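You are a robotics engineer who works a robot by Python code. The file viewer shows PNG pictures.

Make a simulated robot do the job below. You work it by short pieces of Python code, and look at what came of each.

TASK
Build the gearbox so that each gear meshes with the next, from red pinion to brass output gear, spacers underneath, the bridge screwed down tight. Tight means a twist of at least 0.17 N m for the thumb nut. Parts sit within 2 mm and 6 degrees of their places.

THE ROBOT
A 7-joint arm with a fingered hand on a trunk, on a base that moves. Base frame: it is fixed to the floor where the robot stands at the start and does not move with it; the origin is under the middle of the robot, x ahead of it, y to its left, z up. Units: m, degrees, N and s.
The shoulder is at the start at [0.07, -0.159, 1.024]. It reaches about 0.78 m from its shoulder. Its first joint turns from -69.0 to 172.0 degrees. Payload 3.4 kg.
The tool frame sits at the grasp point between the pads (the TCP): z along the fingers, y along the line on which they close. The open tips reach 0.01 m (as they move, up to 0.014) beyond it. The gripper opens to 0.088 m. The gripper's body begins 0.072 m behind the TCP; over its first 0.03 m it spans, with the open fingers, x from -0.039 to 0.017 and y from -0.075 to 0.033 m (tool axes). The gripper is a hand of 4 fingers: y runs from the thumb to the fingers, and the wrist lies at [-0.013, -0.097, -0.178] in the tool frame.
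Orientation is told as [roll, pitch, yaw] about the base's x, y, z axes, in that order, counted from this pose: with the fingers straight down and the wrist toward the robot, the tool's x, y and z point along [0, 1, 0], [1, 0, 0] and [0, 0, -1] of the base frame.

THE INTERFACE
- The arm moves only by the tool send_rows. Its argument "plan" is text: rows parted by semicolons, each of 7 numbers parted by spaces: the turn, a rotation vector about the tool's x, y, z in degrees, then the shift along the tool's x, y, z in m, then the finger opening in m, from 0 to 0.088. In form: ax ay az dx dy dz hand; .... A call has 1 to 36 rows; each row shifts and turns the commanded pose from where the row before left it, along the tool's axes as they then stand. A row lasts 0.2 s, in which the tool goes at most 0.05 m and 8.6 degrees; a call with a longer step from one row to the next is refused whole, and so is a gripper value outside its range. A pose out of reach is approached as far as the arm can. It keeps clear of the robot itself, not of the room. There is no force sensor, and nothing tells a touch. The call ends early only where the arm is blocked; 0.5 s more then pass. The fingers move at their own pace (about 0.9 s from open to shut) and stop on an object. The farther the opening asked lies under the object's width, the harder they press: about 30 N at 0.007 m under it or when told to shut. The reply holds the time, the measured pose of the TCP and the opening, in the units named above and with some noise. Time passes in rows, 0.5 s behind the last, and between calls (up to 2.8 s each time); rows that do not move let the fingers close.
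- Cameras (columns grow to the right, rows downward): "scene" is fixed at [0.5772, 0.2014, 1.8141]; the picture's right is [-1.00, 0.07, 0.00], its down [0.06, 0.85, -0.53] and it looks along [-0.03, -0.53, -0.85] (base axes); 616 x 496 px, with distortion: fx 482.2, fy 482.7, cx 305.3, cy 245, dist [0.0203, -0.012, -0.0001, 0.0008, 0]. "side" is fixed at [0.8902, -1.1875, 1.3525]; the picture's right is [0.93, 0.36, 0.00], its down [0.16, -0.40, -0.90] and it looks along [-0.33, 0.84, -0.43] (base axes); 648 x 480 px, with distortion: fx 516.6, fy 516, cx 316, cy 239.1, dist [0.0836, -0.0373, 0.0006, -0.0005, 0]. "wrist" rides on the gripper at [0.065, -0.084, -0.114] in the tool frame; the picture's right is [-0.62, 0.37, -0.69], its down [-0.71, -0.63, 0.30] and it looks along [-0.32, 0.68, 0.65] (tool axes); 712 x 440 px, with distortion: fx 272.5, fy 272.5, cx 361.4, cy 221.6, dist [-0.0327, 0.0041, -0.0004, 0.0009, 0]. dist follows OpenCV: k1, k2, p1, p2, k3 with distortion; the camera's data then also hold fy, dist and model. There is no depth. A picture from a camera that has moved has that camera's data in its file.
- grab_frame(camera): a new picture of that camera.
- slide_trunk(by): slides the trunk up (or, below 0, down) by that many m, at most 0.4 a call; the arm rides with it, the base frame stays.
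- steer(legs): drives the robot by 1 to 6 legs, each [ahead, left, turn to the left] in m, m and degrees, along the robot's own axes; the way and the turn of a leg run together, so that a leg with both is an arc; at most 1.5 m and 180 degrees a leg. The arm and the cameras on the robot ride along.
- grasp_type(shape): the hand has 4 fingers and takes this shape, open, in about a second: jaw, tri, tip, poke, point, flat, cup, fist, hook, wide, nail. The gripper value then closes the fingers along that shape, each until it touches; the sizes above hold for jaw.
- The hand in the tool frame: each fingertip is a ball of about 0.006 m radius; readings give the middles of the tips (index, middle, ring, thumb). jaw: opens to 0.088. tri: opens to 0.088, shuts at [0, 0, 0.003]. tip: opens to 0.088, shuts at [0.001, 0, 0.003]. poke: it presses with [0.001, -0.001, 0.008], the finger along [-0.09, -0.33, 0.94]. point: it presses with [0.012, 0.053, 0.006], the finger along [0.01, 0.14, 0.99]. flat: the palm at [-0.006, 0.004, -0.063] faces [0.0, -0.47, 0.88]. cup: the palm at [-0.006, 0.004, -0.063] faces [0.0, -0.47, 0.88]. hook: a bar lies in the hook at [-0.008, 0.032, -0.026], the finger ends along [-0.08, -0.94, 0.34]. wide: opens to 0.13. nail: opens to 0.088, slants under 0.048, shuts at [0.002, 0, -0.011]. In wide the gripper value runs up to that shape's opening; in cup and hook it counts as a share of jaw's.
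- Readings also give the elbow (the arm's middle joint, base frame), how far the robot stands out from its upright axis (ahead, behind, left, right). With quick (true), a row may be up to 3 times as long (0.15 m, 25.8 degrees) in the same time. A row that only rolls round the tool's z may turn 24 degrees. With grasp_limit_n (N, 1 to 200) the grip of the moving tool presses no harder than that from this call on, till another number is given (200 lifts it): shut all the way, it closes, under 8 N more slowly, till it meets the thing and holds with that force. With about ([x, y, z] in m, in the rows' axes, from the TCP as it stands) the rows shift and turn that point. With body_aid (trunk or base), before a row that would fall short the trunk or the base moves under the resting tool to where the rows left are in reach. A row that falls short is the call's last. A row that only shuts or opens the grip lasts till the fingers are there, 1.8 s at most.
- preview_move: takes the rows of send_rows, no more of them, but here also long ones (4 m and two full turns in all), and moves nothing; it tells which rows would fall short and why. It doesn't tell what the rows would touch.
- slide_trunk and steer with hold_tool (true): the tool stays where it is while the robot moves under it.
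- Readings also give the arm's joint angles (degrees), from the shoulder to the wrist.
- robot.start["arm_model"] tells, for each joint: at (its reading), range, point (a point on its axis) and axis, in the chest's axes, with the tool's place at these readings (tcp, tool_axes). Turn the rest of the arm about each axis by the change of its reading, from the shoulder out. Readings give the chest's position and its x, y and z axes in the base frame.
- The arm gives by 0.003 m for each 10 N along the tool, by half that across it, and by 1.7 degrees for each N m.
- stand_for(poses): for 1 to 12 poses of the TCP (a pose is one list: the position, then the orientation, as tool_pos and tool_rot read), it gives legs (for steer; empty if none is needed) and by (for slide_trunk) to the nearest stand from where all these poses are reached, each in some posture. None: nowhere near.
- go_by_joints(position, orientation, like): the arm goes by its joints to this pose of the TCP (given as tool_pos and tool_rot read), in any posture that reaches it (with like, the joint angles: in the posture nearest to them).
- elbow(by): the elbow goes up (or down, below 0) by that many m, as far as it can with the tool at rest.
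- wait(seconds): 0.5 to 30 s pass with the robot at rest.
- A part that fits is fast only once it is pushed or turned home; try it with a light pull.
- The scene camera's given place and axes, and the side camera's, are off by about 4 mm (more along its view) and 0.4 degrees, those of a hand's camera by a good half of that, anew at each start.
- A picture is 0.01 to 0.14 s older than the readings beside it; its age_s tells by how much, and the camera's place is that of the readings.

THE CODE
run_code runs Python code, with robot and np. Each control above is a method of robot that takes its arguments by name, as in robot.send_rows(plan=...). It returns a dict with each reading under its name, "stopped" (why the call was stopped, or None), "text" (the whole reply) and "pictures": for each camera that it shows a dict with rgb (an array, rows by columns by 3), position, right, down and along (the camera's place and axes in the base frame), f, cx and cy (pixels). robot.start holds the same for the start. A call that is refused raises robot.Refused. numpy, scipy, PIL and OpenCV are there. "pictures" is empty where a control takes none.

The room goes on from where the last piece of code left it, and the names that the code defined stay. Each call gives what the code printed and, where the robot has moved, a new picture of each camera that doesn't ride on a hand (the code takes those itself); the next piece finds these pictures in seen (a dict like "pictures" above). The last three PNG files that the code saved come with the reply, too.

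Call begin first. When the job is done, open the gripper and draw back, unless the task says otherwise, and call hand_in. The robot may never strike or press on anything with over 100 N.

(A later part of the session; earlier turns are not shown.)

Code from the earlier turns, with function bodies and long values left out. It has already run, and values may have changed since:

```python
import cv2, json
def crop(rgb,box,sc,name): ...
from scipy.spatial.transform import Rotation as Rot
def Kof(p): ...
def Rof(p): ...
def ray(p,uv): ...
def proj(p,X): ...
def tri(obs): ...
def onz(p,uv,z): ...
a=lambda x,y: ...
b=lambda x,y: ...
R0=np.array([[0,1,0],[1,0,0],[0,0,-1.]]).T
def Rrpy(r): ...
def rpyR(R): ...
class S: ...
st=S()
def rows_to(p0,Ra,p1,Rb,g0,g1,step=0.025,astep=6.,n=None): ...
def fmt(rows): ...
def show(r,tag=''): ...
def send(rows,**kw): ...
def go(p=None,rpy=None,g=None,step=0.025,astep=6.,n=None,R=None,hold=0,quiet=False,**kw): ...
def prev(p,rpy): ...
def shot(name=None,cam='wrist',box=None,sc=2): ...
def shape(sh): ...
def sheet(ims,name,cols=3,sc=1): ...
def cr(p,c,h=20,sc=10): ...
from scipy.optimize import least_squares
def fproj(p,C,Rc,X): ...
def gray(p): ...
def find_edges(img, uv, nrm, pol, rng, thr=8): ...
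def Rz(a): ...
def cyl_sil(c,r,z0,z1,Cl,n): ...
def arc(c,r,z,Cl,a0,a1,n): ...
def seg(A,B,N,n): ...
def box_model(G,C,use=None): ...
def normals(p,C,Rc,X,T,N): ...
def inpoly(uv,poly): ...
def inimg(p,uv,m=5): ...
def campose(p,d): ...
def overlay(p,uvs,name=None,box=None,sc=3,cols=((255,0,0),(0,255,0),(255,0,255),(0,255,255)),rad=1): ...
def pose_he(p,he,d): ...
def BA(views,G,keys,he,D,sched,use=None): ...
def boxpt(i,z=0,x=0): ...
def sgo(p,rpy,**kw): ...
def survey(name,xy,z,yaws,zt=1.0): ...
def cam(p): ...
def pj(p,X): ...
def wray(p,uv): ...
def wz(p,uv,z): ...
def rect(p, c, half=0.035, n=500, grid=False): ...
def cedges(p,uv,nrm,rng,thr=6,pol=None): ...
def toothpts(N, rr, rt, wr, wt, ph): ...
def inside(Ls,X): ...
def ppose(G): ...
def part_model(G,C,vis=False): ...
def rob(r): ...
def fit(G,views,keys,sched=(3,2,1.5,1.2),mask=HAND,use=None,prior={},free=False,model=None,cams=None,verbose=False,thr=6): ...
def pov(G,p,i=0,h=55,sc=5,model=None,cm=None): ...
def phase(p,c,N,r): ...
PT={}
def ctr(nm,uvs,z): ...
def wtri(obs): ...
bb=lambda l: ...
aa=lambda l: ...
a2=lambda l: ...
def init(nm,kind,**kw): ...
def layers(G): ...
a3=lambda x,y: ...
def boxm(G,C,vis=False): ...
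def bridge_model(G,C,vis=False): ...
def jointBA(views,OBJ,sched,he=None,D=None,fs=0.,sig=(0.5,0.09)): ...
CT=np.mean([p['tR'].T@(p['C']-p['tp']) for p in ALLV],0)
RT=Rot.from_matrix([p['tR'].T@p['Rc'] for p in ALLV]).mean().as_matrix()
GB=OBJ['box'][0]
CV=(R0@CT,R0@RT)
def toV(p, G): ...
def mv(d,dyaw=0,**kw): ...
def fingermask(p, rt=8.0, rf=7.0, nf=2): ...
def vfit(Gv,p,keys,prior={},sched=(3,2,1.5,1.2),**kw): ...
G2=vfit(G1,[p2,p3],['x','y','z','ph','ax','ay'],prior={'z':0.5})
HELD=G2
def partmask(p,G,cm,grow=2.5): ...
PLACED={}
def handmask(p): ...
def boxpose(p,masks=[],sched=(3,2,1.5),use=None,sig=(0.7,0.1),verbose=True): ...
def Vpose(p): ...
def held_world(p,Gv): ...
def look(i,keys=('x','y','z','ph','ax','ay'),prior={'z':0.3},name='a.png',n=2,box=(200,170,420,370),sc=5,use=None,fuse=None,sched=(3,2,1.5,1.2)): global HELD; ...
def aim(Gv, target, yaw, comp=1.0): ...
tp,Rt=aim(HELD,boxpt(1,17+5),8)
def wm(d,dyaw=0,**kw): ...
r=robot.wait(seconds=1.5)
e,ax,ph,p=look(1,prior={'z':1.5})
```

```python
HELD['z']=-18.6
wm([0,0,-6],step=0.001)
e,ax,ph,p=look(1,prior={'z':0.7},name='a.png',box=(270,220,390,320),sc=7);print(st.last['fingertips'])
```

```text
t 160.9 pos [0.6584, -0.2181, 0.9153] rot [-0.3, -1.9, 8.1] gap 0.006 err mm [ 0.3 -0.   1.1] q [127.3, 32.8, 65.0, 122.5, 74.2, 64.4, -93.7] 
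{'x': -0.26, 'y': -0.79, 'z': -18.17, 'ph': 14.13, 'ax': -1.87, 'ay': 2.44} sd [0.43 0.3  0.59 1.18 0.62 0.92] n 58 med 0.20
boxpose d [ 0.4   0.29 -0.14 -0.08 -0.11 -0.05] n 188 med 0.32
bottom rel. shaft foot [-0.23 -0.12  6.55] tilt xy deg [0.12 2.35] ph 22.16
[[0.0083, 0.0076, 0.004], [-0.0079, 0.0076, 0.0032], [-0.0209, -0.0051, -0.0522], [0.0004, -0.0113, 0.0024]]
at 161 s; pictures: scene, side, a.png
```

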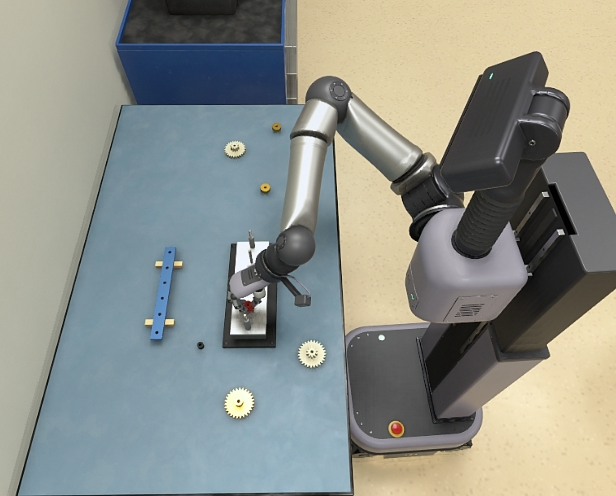

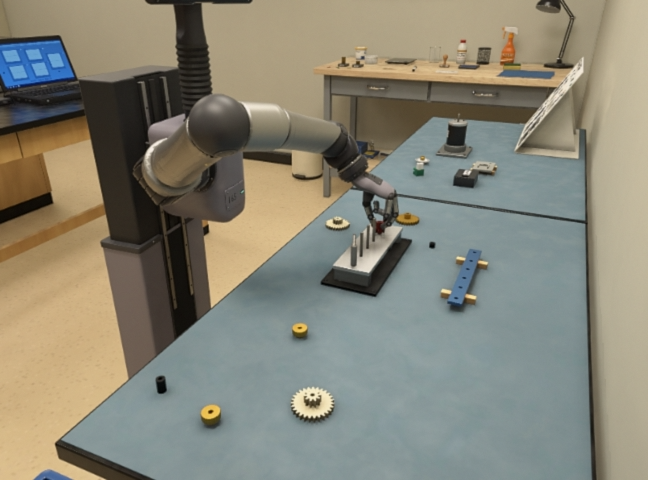

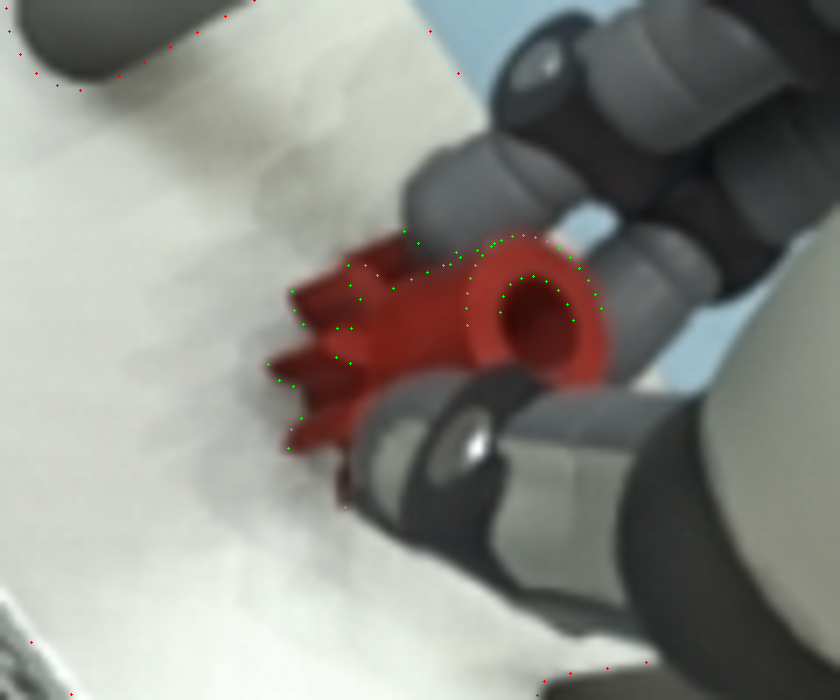

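```python
wm([0,0,-8],step=0.001)
e,ax,ph,p=look(1,prior={'z':1.5},name='a.png',box=(270,220,390,320),sc=7);print(st.last['fingertips'])
```

```text
t 163.0 pos [0.6588, -0.2177, 0.9076] rot [-0.4, -2.0, 8.1] gap 0.0064 err mm [0.7 0.4 1.4] q [126.7, 32.6, 64.3, 122.7, 72.9, 64.0, -92.8] 
{'x': -1.13, 'y': -0.24, 'z': -16.5, 'ph': 13.51, 'ax': -0.17, 'ay': 3.01} sd [0.51 0.38 0.78 1.16 0.64 0.94] n 68 med 0.25
boxpose d [-0.33 -0.62 -0.47 -0.09 -0.07 -0.08] n 185 med 0.36
bottom rel. shaft foot [-0.86  0.14  1.89] tilt xy deg [0.82 0.75] ph 21.50
[[0.0083, 0.0076, 0.004], [-0.0079, 0.0076, 0.0032], [-0.0209, -0.0051, -0.0522], [-0.0013, -0.0103, 0.0016]]
at 163 s; pictures: scene, side, a.png
```

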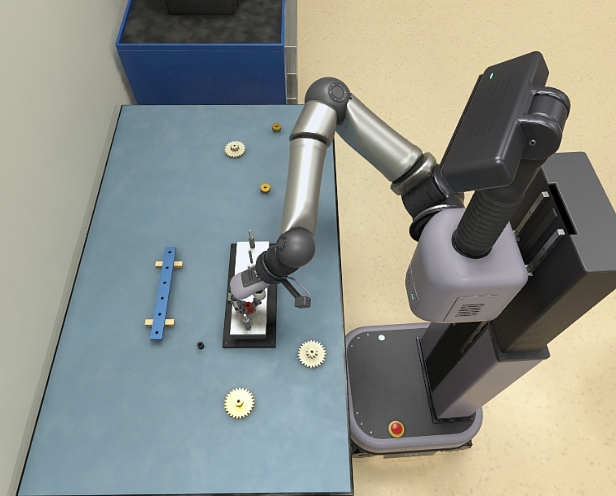

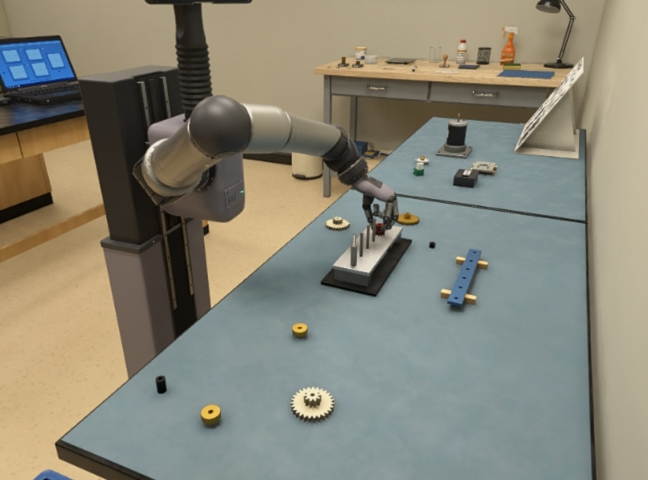

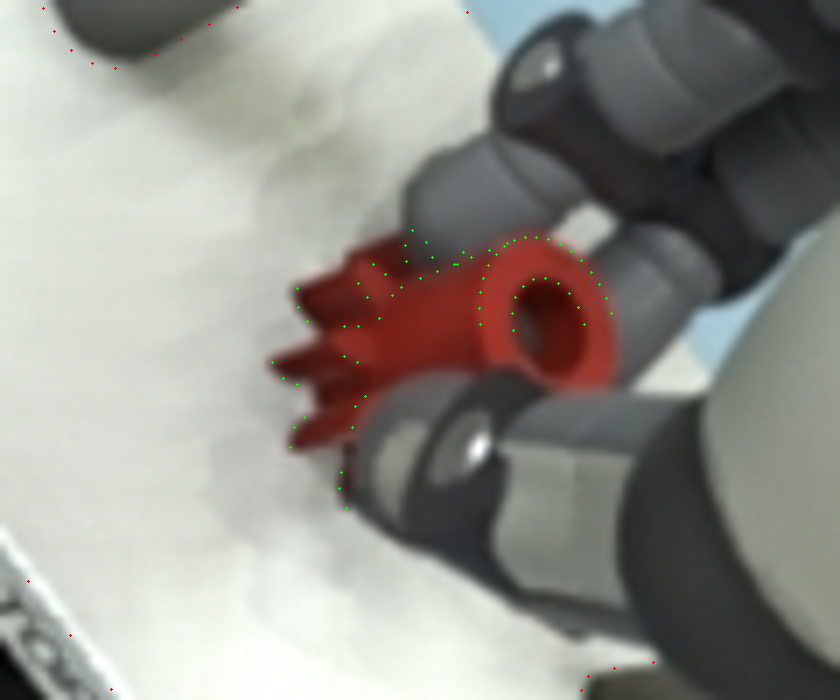

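```python
go(g=0.0,grasp_limit_n=7,hold=3,quiet=True)
wm([0,0,-1.5],step=0.0005)
e,ax,ph,p=look(1,prior={'z':1.5},name=None)
go(g=0.014,hold=1,quiet=True);go(g=0.03,hold=1,quiet=True)
wm([0,0,25],step=0.008)
def seat(G,i,z0=0,views=None,keys=('z','ph'),use=None,**kw):
    G=dict(G);G.update(zip('xyz',boxpt(i,z0)*1000));G['ax']=G['ay']=0
    ms=handmask(views[0])
    for p in views: boxpose(p,partmask(p,G,cam(p)),use=use)
    return fit(G,views,[k for k in keys if k!='ph' or G['kind'] in('red','white','brass')],(3,2,1.5,1.2),mask=ms,verbose=True,**kw)
pa=shot()
wm([0,0,50],step=0.02,quiet=True)
sgo(boxpt(1,75)+[-0.03,-0.01,0],[0,-20,0],hold=2);pb=shot()
sgo(boxpt(1,75)+[-0.0,-0.03,0],[0,0,-70],hold=2);pc=shot()
G=seat(dict(PT['red'],ph=ph),1,0,[pa,pb,pc],keys=('x','y','z','ph'));print(boxpt(1)*1000)
sheet([pov(G,p,i,35,8) for i,p in enumerate([pa,pb,pc])],'a.png',3)
```

```text
t 165.0 pos [0.6587, -0.2174, 0.9078] rot [-0.4, -2.1, 8.1] gap 0.0055 err mm [0.6 0.7 3.1] q [126.8, 32.5, 64.3, 122.8, 72.8, 64.0, -92.7] 
{'x': -1.24, 'y': -0.44, 'z': -16.32, 'ph': 13.36, 'ax': -0.21, 'ay': 2.85} sd [0.54 0.38 0.79 1.24 0.67 0.98] n 67 med 0.21
boxpose d [ 0.36 -0.47  0.16 -0.08 -0.12 -0.08] n 185 med 0.32
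bottom rel. shaft foot [-1.06  0.21  2.2 ] tilt xy deg [0.56 0.82] ph 21.35
 t 169.0 pos [0.66, -0.2191, 0.9307] rot [-0.3, -1.8, 8.1] gap 0.029 err mm [ 1.9 -1.   1. ] q [129.1, 33.0, 66.0, 121.4, 77.3, 64.9, -96.1] 
 t 171.6 pos [0.6296, -0.2289, 0.9681] rot [0.5, -20.0, 0.0] gap 0.029 err mm [-0.   0.6  3.1] q [137.3, 33.5, 66.1, 137.4, 62.3, 76.8, -70.9] 
 t 174.9 pos [0.6614, -0.2491, 0.9659] rot [0.1, 0.2, -70.0] gap 0.029 err mm [1.8 0.4 0.9] q [133.9, 11.6, 61.7, 96.0, 108.0, 100.6, -42.0] 
boxpose d [ 0.38  0.59 -0.83 -0.   -0.15 -0.02] n 194 med 0.40
boxpose d [ 0.65 -0.26  0.08 -0.07 -0.08 -0.09] n 207 med 0.38
boxpose d [ 0.92 -0.36  0.14  0.01 -0.03 -0.08] n 143 med 0.22
{'x': 659.62, 'y': -219.45, 'z': 891.38, 'ph': 23.48} sd [0.04 0.04 0.06 0.27] n 362 med 0.25
[ 659.6059 -219.5408  889.996 ]
at 175 s; pictures: scene, side, a.png
```

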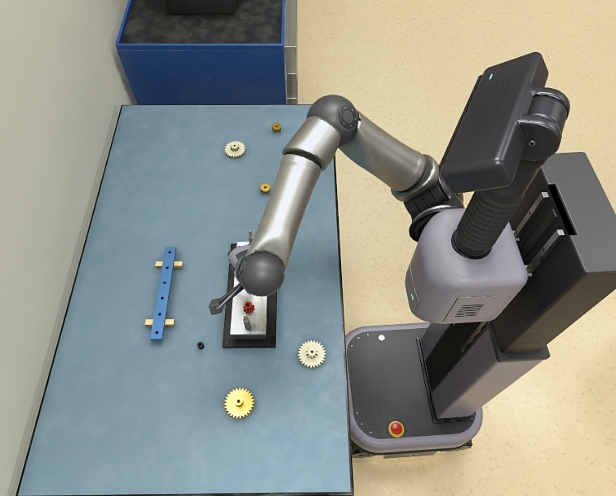

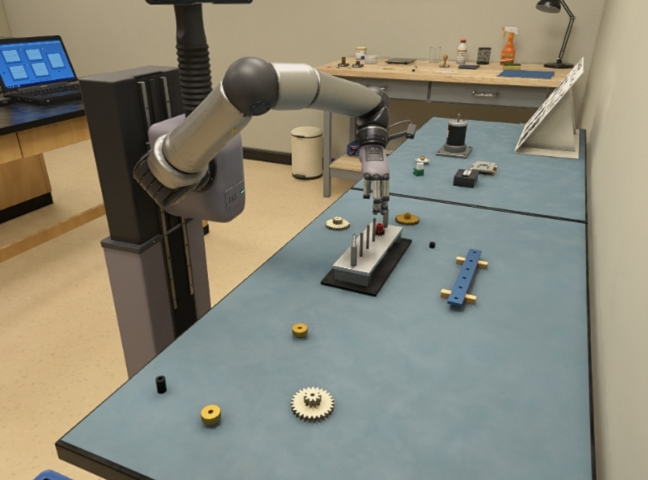

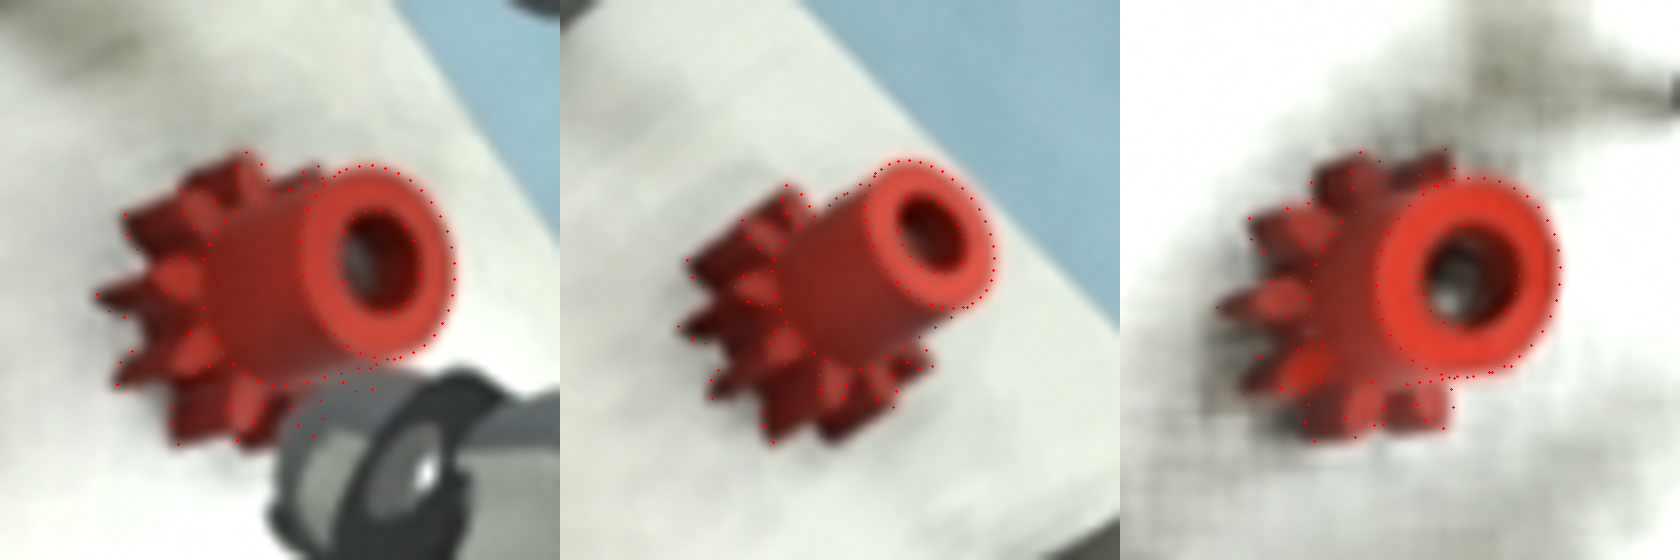

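```python
PLACED['red']={k:v for k,v in G.items() if k[0]!='_'};HELD=None
sgo(boxpt(1,100),[0,0,8],quiet=True)
r=shape('poke');print(r['text'])
sgo(boxpt(1,45)+[0.000,-0.001,0],[0,0,8],hold=2);p=shot('a.png',box=(200,170,460,370),sc=4);boxpose(p);print(Vpose(p)[0]-boxpt(1)*1000)
```

```text
poke [[0.001, 0.0019, 0.0031], [-0.0084, -0.0028, -0.0355], [-0.0205, -0.0054, -0.0408], [0.0114, 0.0022, -0.0304]] 0.0
time: 179.5
tool_pos: [0.6605, -0.2206, 0.9909]
tool_rot: [0.3, -0.1, 7.7]
finger_gap: 0.0
shape: poke
fingertips: [[0.001, 0.0019, 0.0031], [-0.0084, -0.0028, -0.0355], [-0.0205, -0.0054, -0.0408], [0.0114, 0.0022, -0.0304]]
joint angles: [133.6, 33.6, 71.1, 115.1, 89.5, 69.2, -105.8]
elbow: [0.4551, -0.5148, 1.1893]
trunk travel left (down, up): [-0.649, 0.191]
robot x, y, heading: [0.2019, -0.2266, -0.2]
stands out: [0.497, 0.23, 0.245, 0.359]
chest position: [0.2021, -0.2261, 1.0278]
chest axes: [[1.0, -0.0016, -0.0005], [0.0016, 1.0, 0.0009], [0.0005, -0.0009, 1.0]]
 t 180.7 pos [0.6599, -0.2198, 0.9369] rot [0.3, -0.1, 7.8] gap 0.0 err mm [0.3 0.7 1.9] q [129.7, 33.2, 66.4, 120.1, 80.8, 65.0, -98.3] 
boxpose d [-0.37  0.47  0.36 -0.06 -0.06 -0.04] n 203 med 0.37
[-0.4665 -0.3313 46.3355]
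at 181 s; pictures: scene, side, a.png
```

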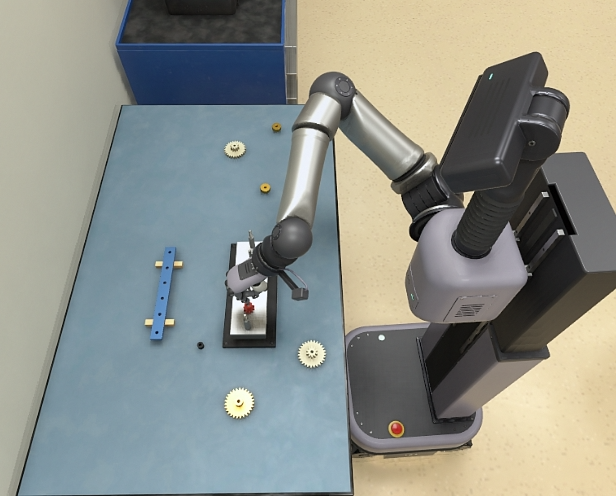

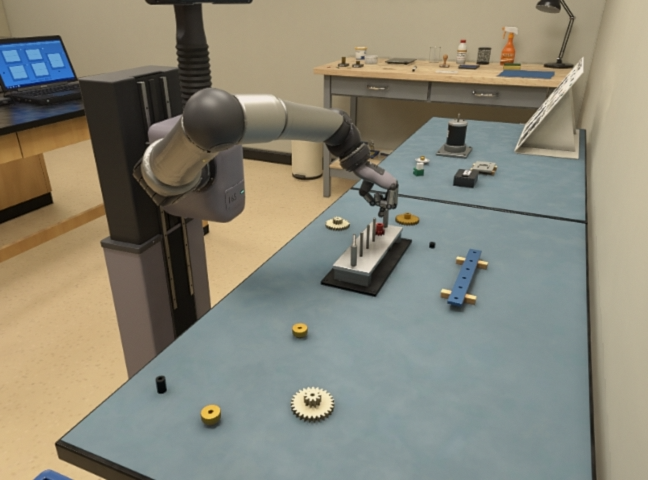

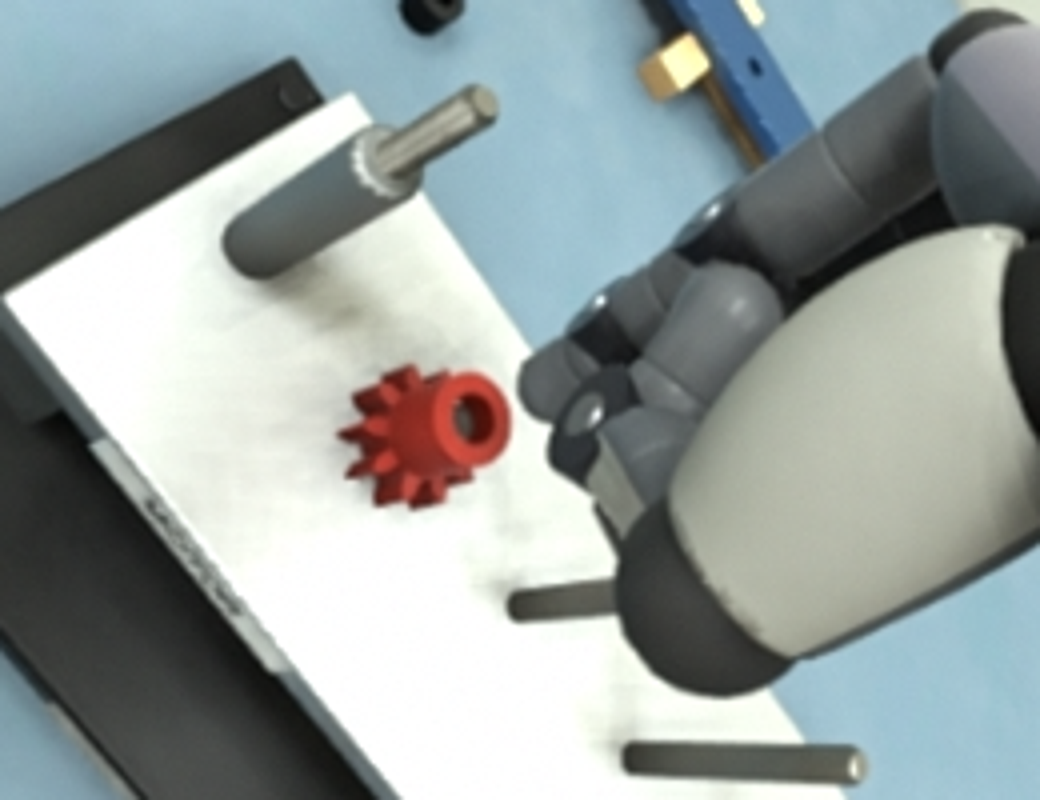

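```python
wm([-1.3,-0.9,-13],step=0.004)
for dz in(-4,-3,-3):
    r=wm([0,0,dz],step=0.001);p=shot();boxpose(p,partmask(p,PLACED['red'],cam(p)));print(Vpose(p)[0]-boxpt(1)*1000,r['fingertips'][0])
crop(p['rgb'],(200,170,460,370),4,'b.png')
wm([0,0,25],step=0.005);pa=shot()
G=seat(PLACED['red'],1,1,[pa],keys=('z','ph'))
sheet([pov(G,pa,0,35,8)],'a.png',1)
```

```text
t 182.0 pos [0.6588, -0.2214, 0.9224] rot [0.3, -0.1, 7.7] gap 0.0 err mm [0.5 0.  0.4] q [128.7, 33.3, 65.1, 121.1, 78.5, 64.1, -96.6] 
 t 183.3 pos [0.6596, -0.2217, 0.9212] rot [0.1, -0.3, 7.8] gap 0.0 err mm [ 1.3 -0.3  3.2] q [128.4, 33.1, 64.8, 121.2, 77.8, 63.9, -96.2] 
boxpose d [-0.35  0.1  -0.33 -0.03 -0.06 -0.09] n 193 med 0.37
[-0.5492 -1.7453 30.2201] [0.0021, -0.0002, 0.0036]
 t 184.9 pos [0.66, -0.2212, 0.9192] rot [0.1, -0.6, 7.9] gap 0.0 err mm [1.7 0.2 4.2] q [128.3, 33.1, 64.7, 121.1, 77.4, 63.7, -96.0] 
boxpose d [-0.31  0.1   0.   -0.04 -0.09 -0.09] n 190 med 0.37
[ 0.1092 -1.7202 29.7025] [0.0023, -0.0017, 0.0017]
 t 186.1 pos [0.6584, -0.221, 0.9199] rot [0.2, -0.7, 7.8] gap 0.0 err mm [0.1 0.4 7.9] q [128.3, 33.2, 64.6, 121.3, 77.1, 63.6, -95.7] 
boxpose d [-0.18 -0.1  -1.34 -0.01 -0.07 -0.06] n 192 med 0.41
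[-0.3834 -1.8261 29.4404] [0.0023, -0.0017, 0.0017]
 t 187.6 pos [0.66, -0.2234, 0.9377] rot [0.1, -0.1, 7.7] gap 0.0 err mm [ 1.7 -2.   0.7] q [130.2, 33.4, 66.1, 119.9, 81.3, 64.7, -98.9] 
boxpose d [-0.31  1.37 -0.34  0.04 -0.07  0.03] n 206 med 0.35
{'z': 891.15, 'ph': 23.23} sd [0.08 0.4 ] n 126 med 0.25
at 188 s; pictures: scene, side, b.png, a.png
```

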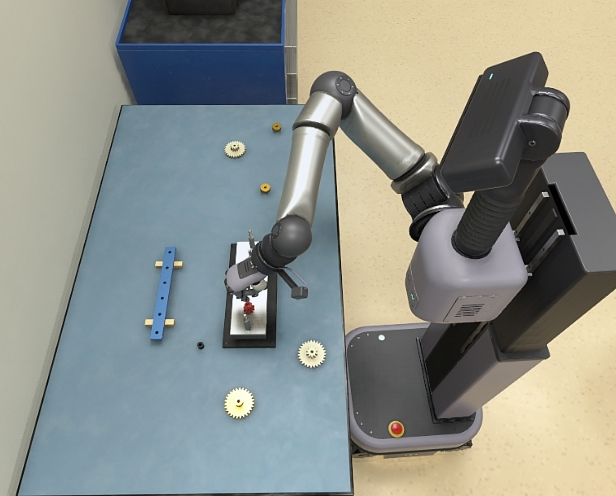

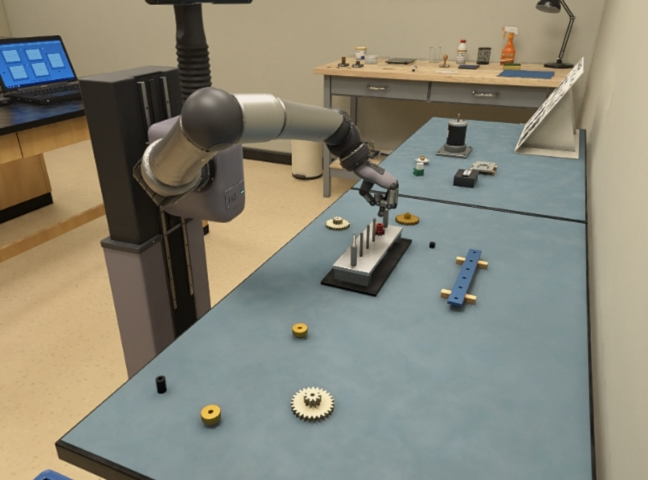

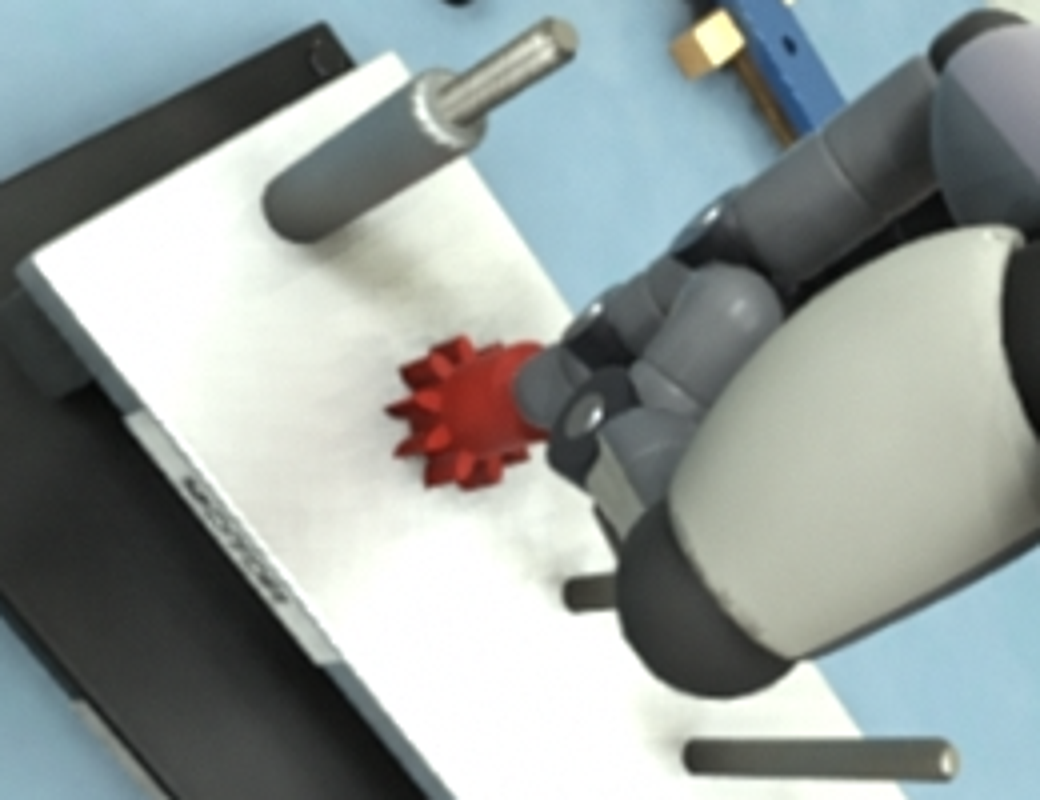

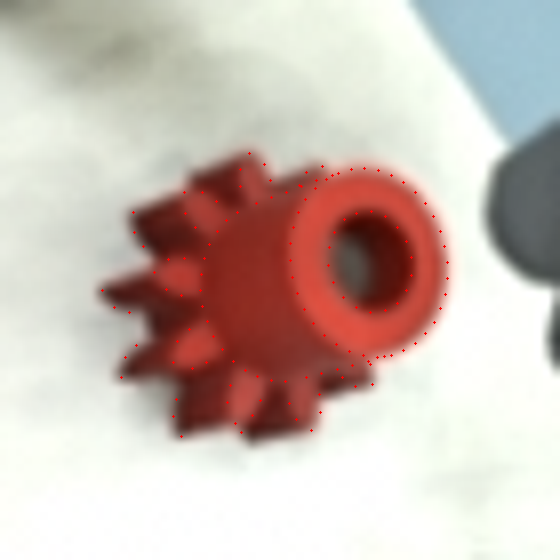

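```python
PLACED['red']={k:v for k,v in G.items() if k[0]!='_'}
def up(z=1.0):
    if st.p[2]<z: sgo([st.p[0],st.p[1],z],rpyR(st.R),quiet=True,step=0.02)
def locate(nm,p,sched=(3,2,1.2),keys=None,**kw):
    G=PT[nm];keys=keys or ['x','y']+(['ph'] if G['kind'] in('red','white','brass') else [])
    G=fit(G,[p],keys,sched,mask=fingermask(p),verbose=True,**kw);Gv=toV(p,G);print('in V',{k:round(float(Gv[k]),2) for k in 'xyz'});return G,Gv
def hover(nm,yaw,g,zh,zt=1.0,ox=1.0,**kw):
    G=PT[nm];xy=np.array([G['x'],G['y']])/1000-ox/1000*np.array([np.cos(np.radians(yaw)),np.sin(np.radians(yaw))])
    up(zt);sgo([xy[0],xy[1],zt],[0,0,yaw],g=g,quiet=True)
    sgo([xy[0],xy[1],zh],[0,0,yaw],hold=3,step=0.02);p=shot();G,Gv=locate(nm,p,**kw);return p,G,Gv
up();shape('tri')
p,G,Gv=hover('spS',-40,0.026,0.885,thr=3)
a1=pov(G,p,0,50,7)
mv([Gv['x']-1.0,Gv['y'],Gv['z']+10.3],step=0.006);p=shot();G,Gv=locate('spS',p,thr=3);print(st.last['fingertips'])
sheet([a1,pov(G,p,0,50,7)],'a.png',2)
```

```text
tri [[0.0063, 0.0457, 0.0039], [-0.0069, 0.0469, 0.0028], [-0.0213, -0.0061, -0.0469], [0.0004, -0.0458, 0.0018]] 0.0795
 t 194.9 pos [0.7633, -0.1614, 0.8878] rot [0.3, 0.1, -40.0] gap 0.0271 err mm [ 1.3 -0.9  2.8] q [117.9, -3.1, 58.8, 72.9, 91.6, 81.6, -69.5] 
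{'x': 762.92, 'y': -161.38} sd [0.07 0.08] n 64 med 0.15
in V {'x': -0.28, 'y': -1.02, 'z': -36.77}
 t 196.4 pos [0.7606, -0.1607, 0.859] rot [0.3, 0.1, -40.0] gap 0.0271 err mm [ 0.2 -0.2  0.5] q [115.6, -3.4, 57.2, 74.2, 89.8, 79.7, -66.5] 
{'x': 761.92, 'y': -160.31} sd [0.06 0.08] n 78 med 0.32
in V {'x': 0.91, 'y': 1.18, 'z': -9.0}
[[0.0069, 0.0191, 0.0027], [-0.0072, 0.0194, 0.003], [-0.0205, -0.0063, -0.0459], [0.0008, -0.0202, 0.0024]]
at 196 s; pictures: scene, side, a.png
```

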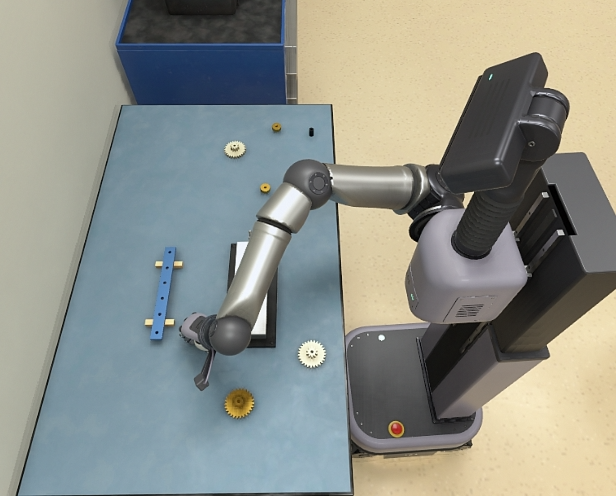

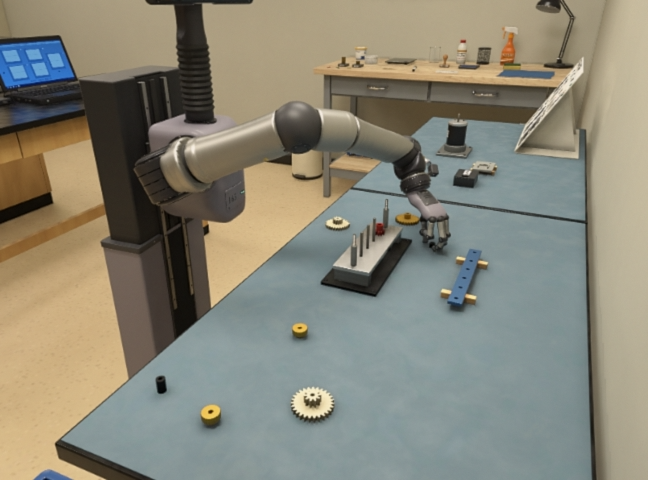

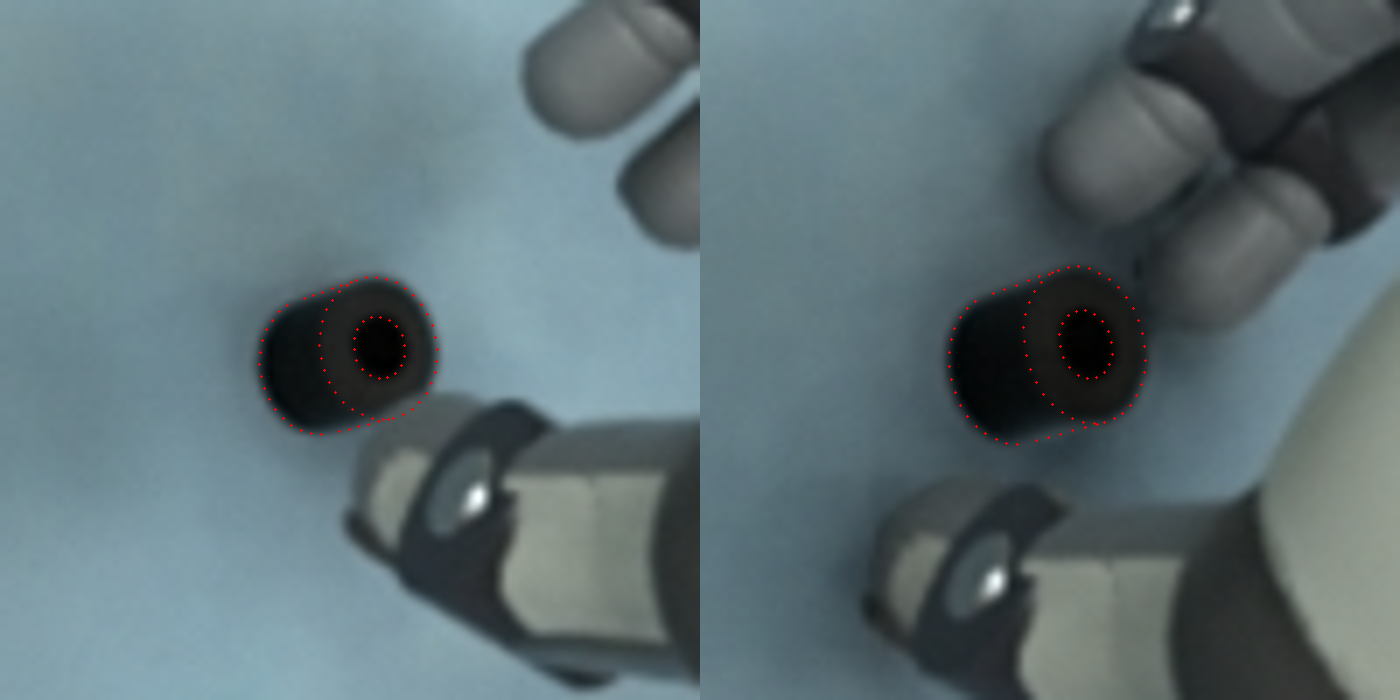

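```python
def locV(nm,p,sig=(0.7,0.7,0.7),**kw):
    Gv=toV(p,PT[nm]);keys=['x','y','z']+(['ph'] if Gv['kind'] in('red','white','brass') else [])
    return vfit(Gv,p,keys,prior=dict(zip('xyz',sig)),**kw)
Gv=locV('spS',p,thr=3)
mv([Gv['x']-0.5,Gv['y'],0],step=0.002,quiet=True)
go(g=0.014,hold=1,quiet=True);p0=shot();G0=locV('spS',p0,thr=3)
r=go(g=0.0,grasp_limit_n=4,hold=5);print(r['fingertips']);p1=shot()
G1=vfit(G0,p1,['x','y','ax','ay'],thr=3,prior={'ax':3,'ay':3})
r=mv([0,0,20],step=0.004);print(r['fingertips']);p2=shot()
G2=vfit(G1,p2,['x','y','z','ax','ay'],prior={'z':0.5,'ax':3,'ay':3},thr=3)
def bright(p,g=0.6): q=dict(p);q['rgb']=(255*(p['rgb']/255.)**g).astype(np.uint8);return q
sheet([pov(G0,bright(p0),0,35,8,cm=CV),pov(G1,bright(p1),0,35,8,cm=CV),pov(G2,bright(p2),0,35,8,cm=CV)],'a.png',3)
```

```text
{'x': 1.2, 'y': 1.03, 'z': -9.39} sd [0.32 0.23 0.45] n 82 med 0.33
{'x': 1.59, 'y': 0.26, 'z': -7.76} sd [0.4  0.25 0.51] n 36 med 0.35
 t 199.5 pos [0.761, -0.161, 0.8597] rot [0.3, 0.1, -40.0] gap 0.0105 err mm [-0.6 -0.9  1.2] q [115.5, -3.5, 57.2, 73.9, 89.8, 79.6, -66.8] 
[[0.0072, 0.0093, 0.0034], [-0.007, 0.0089, 0.002], [-0.0208, -0.0054, -0.0529], [0.0002, -0.0099, 0.0006]]
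{'x': 0.75, 'y': -0.01, 'ax': -2.31, 'ay': 1.29} sd [0.26 0.16 1.18 1.99] n 41 med 0.31
 t 201.0 pos [0.7616, -0.1614, 0.8801] rot [0.3, 0.1, -40.0] gap 0.0105 err mm [-0.  -1.3  1.6] q [117.3, -3.1, 58.4, 73.5, 91.1, 81.1, -68.5] 
[[0.0072, 0.0093, 0.0034], [-0.0072, 0.009, 0.0029], [-0.0208, -0.0054, -0.0529], [0.0025, -0.01, 0.0011]]
{'x': 0.11, 'y': 0.13, 'z': -7.71, 'ax': -4.92, 'ay': 0.45} sd [0.49 0.28 0.5  1.51 2.59] n 29 med 0.45
at 201 s; pictures: scene, side, a.png
```

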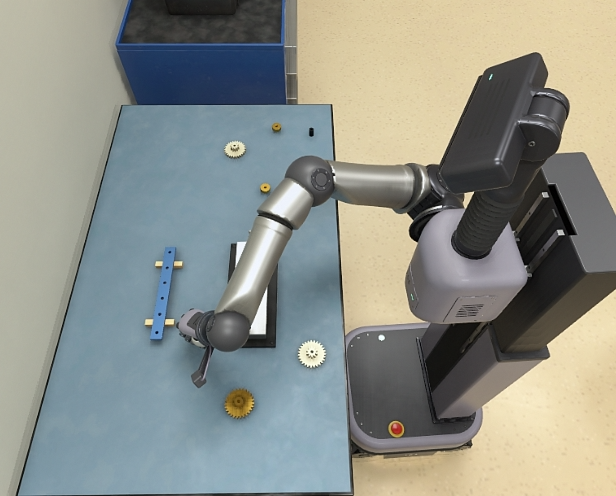

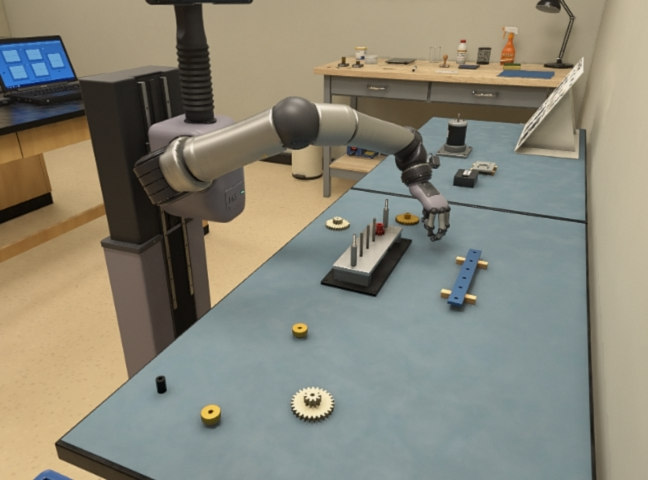

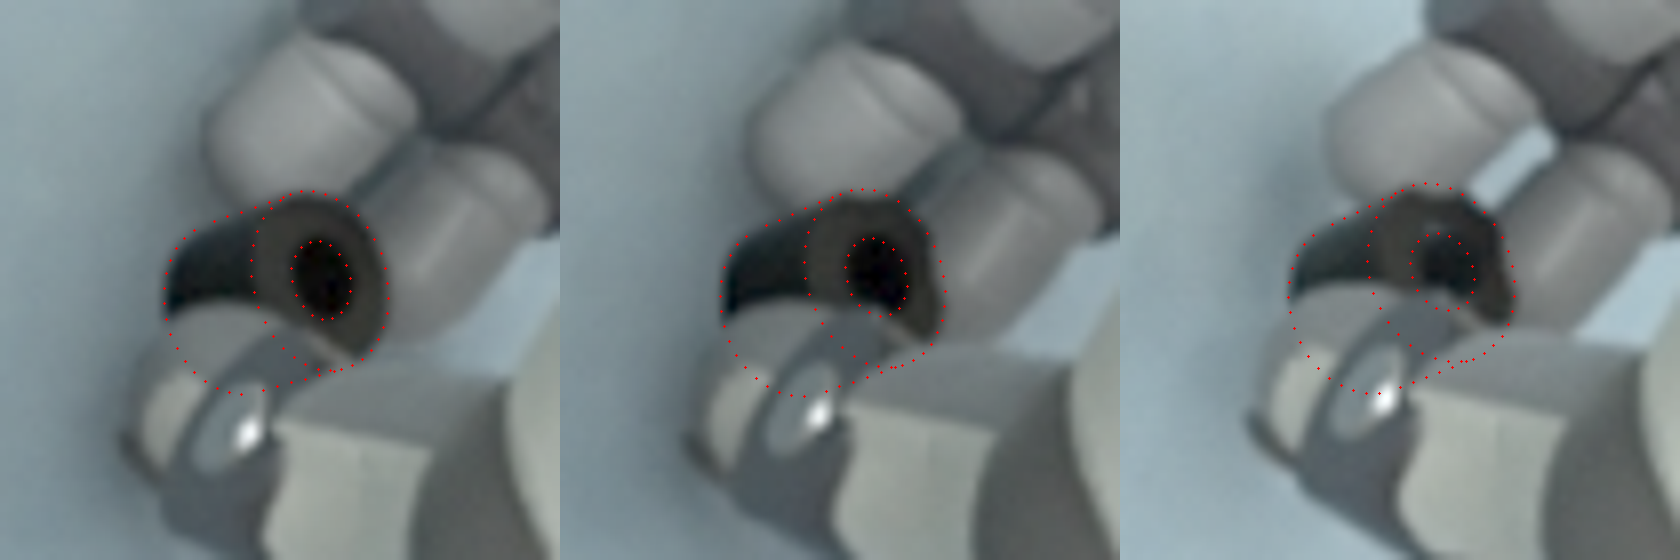

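```python
r=mv([0,0,-19.7],step=0.004)
go(g=0.016,hold=2,quiet=True);go(g=0.02,hold=2,quiet=True);p0=shot()
PT['spS'].update({k:v for k,v in fit(PT['spS'],[p0],['x','y'],(3,2,1.2),mask=fingermask(p0),thr=3,verbose=True).items() if k in 'xy'})
G0=locV('spS',p0,thr=3);print(st.last['fingertips'])
r=go(g=0.0,grasp_limit_n=2,hold=6);print(r['fingertips']);p1=shot()
G1=vfit(G0,p1,['x','y','ax','ay'],thr=3,prior={'ax':3,'ay':3})
r=mv([0,0,8],step=0.002);print(r['fingertips']);p2=shot()
G2=vfit(G1,p2,['x','y','z','ax','ay'],prior={'z':0.5,'ax':3,'ay':3},thr=3)
sheet([pov(G0,bright(p0),0,35,8,cm=CV),pov(G1,bright(p1),0,35,8,cm=CV),pov(G2,bright(p2),0,35,8,cm=CV)],'a.png',3)
```

```text
t 202.5 pos [0.7607, -0.1603, 0.8601] rot [0.3, 0.1, -40.0] gap 0.0075 err mm [-0.9 -0.2  1.3] q [115.6, -3.5, 57.3, 74.0, 89.9, 79.7, -66.8] 
{'x': 762.3, 'y': -160.62} sd [0.09 0.09] n 61 med 0.27
{'x': 0.73, 'y': 0.53, 'z': -9.05} sd [0.35 0.24 0.47] n 64 med 0.24
[[0.0071, 0.0154, 0.0032], [-0.006, 0.0155, 0.0027], [-0.021, -0.0058, -0.0465], [-0.0005, -0.0163, 0.0026]]
 t 207.0 pos [0.7606, -0.1603, 0.8601] rot [0.3, 0.1, -40.0] gap 0.0036 err mm [-1.  -0.2  1.3] q [115.6, -3.5, 57.3, 74.0, 89.9, 79.7, -66.8] 
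[[0.0075, 0.0073, 0.0041], [-0.008, 0.0082, 0.0042], [-0.0215, -0.0057, -0.0488], [0.0, -0.0109, 0.0029]]
{'x': -0.97, 'y': -0.06, 'ax': -0.42, 'ay': -0.19} sd [0.27 0.16 1.54 2.42] n 35 med 0.27
 t 208.3 pos [0.7614, -0.1607, 0.8685] rot [0.3, 0.1, -40.0] gap 0.0036 err mm [-0.2 -0.6  1.7] q [116.3, -3.2, 57.8, 74.0, 90.3, 80.3, -67.5] 
[[0.0075, 0.0073, 0.0041], [-0.008, 0.0082, 0.0042], [-0.0215, -0.0057, -0.0488], [0.0, -0.0109, 0.0029]]
{'x': -1.05, 'y': 0.04, 'z': -8.97, 'ax': -0.42, 'ay': -0.24} sd [0.46 0.28 0.49 1.52 2.5 ] n 37 med 0.38
at 208 s; pictures: scene, side, a.png
```

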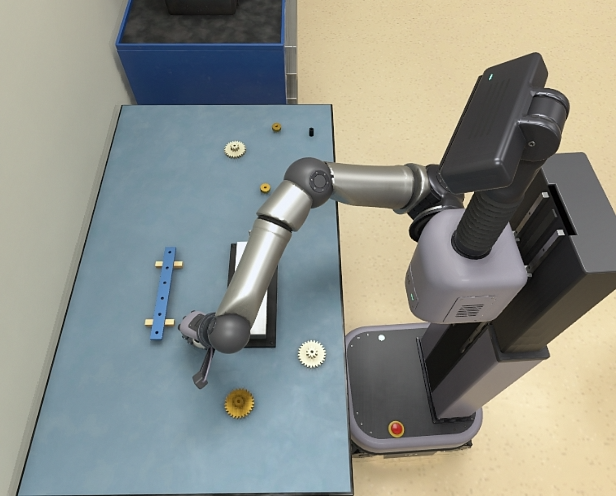

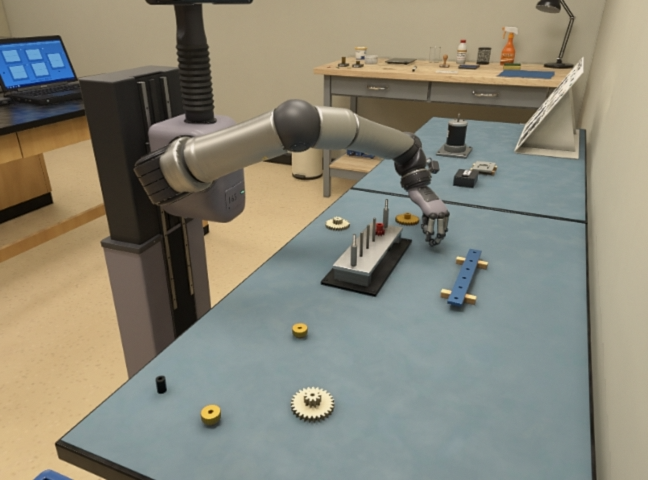

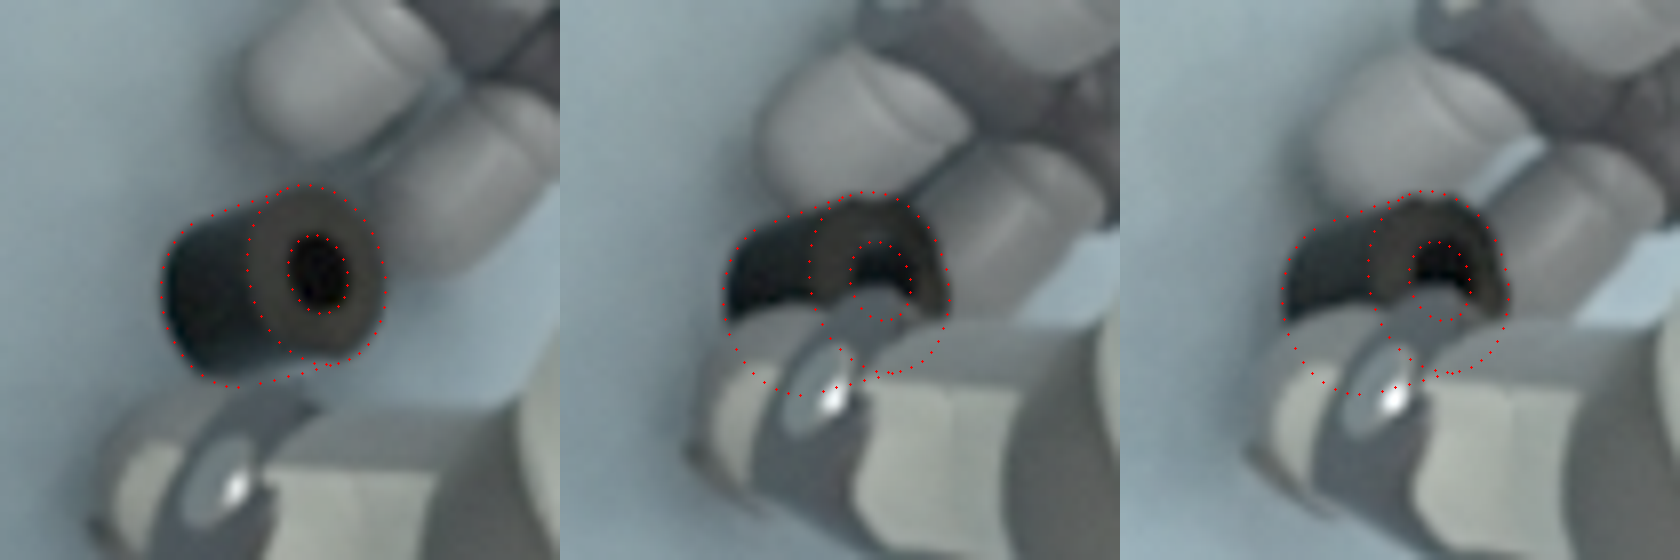

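```python
HELD=G2;HELD['ax']=HELD['ay']=0
def carry(i,h,yaw,zt=1.0,comp=1.0):
    sgo([st.p[0],st.p[1],zt],rpyR(st.R),quiet=True,step=0.015)
    tp,Rt=aim(HELD,boxpt(i,h),yaw,comp)
    sgo([tp[0],tp[1],zt],rpyR(Rt),quiet=True,step=0.02)
    sgo(tp,rpyR(Rt),step=0.01,hold=3)
carry(3,57,10)
SP=dict(prior={'z':0.3,'ax':(0,2),'ay':(0,2)},box=(260,210,400,330),sc=7)
e,ax,ph,p=look(3,**SP)
wm([-e[0],-e[1],52-e[2]])
e,ax,ph,p=look(3,**SP);print(st.last['fingertips'])
```

```text
t 215.7 pos [0.6564, -0.2926, 0.9559] rot [0.5, -0.4, 10.2] gap 0.0036 err mm [ 0.3  0.6 -0.1] q [133.8, 49.6, 64.5, 124.7, 83.7, 64.6, -113.3] 
{'x': -1.0, 'y': 0.02, 'z': -8.95, 'ax': -0.61, 'ay': 0.33} sd [0.31 0.2  0.3  1.25 1.78] n 35 med 0.30
boxpose d [ 0.03  0.02  0.36  0.02 -0.06 -0.05] n 249 med 0.26
bottom rel. shaft foot [ 0.62  0.32 57.87] tilt xy deg [-0.12  0.14] ph 10.12
 t 216.6 pos [0.6552, -0.2955, 0.9512] rot [0.5, -0.4, 10.1] gap 0.0036 err mm [-0.3 -2.   1.1] q [133.5, 50.1, 64.0, 125.4, 82.7, 64.3, -112.8] 
{'x': -0.83, 'y': 0.01, 'z': -8.92, 'ax': -0.29, 'ay': 0.2} sd [0.32 0.2  0.3  1.27 1.8 ] n 35 med 0.32
boxpose d [-0.09  0.91  1.06  0.07 -0.1  -0.  ] n 241 med 0.30
bottom rel. shaft foot [ 0.08 -1.52 52.95] tilt xy deg [-0.24 -0.22] ph 10.10
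[[0.0075, 0.0073, 0.0041], [-0.008, 0.0082, 0.0042], [-0.0215, -0.0057, -0.0488], [0.0, -0.0109, 0.0029]]
at 217 s; pictures: scene, side, a.png
```

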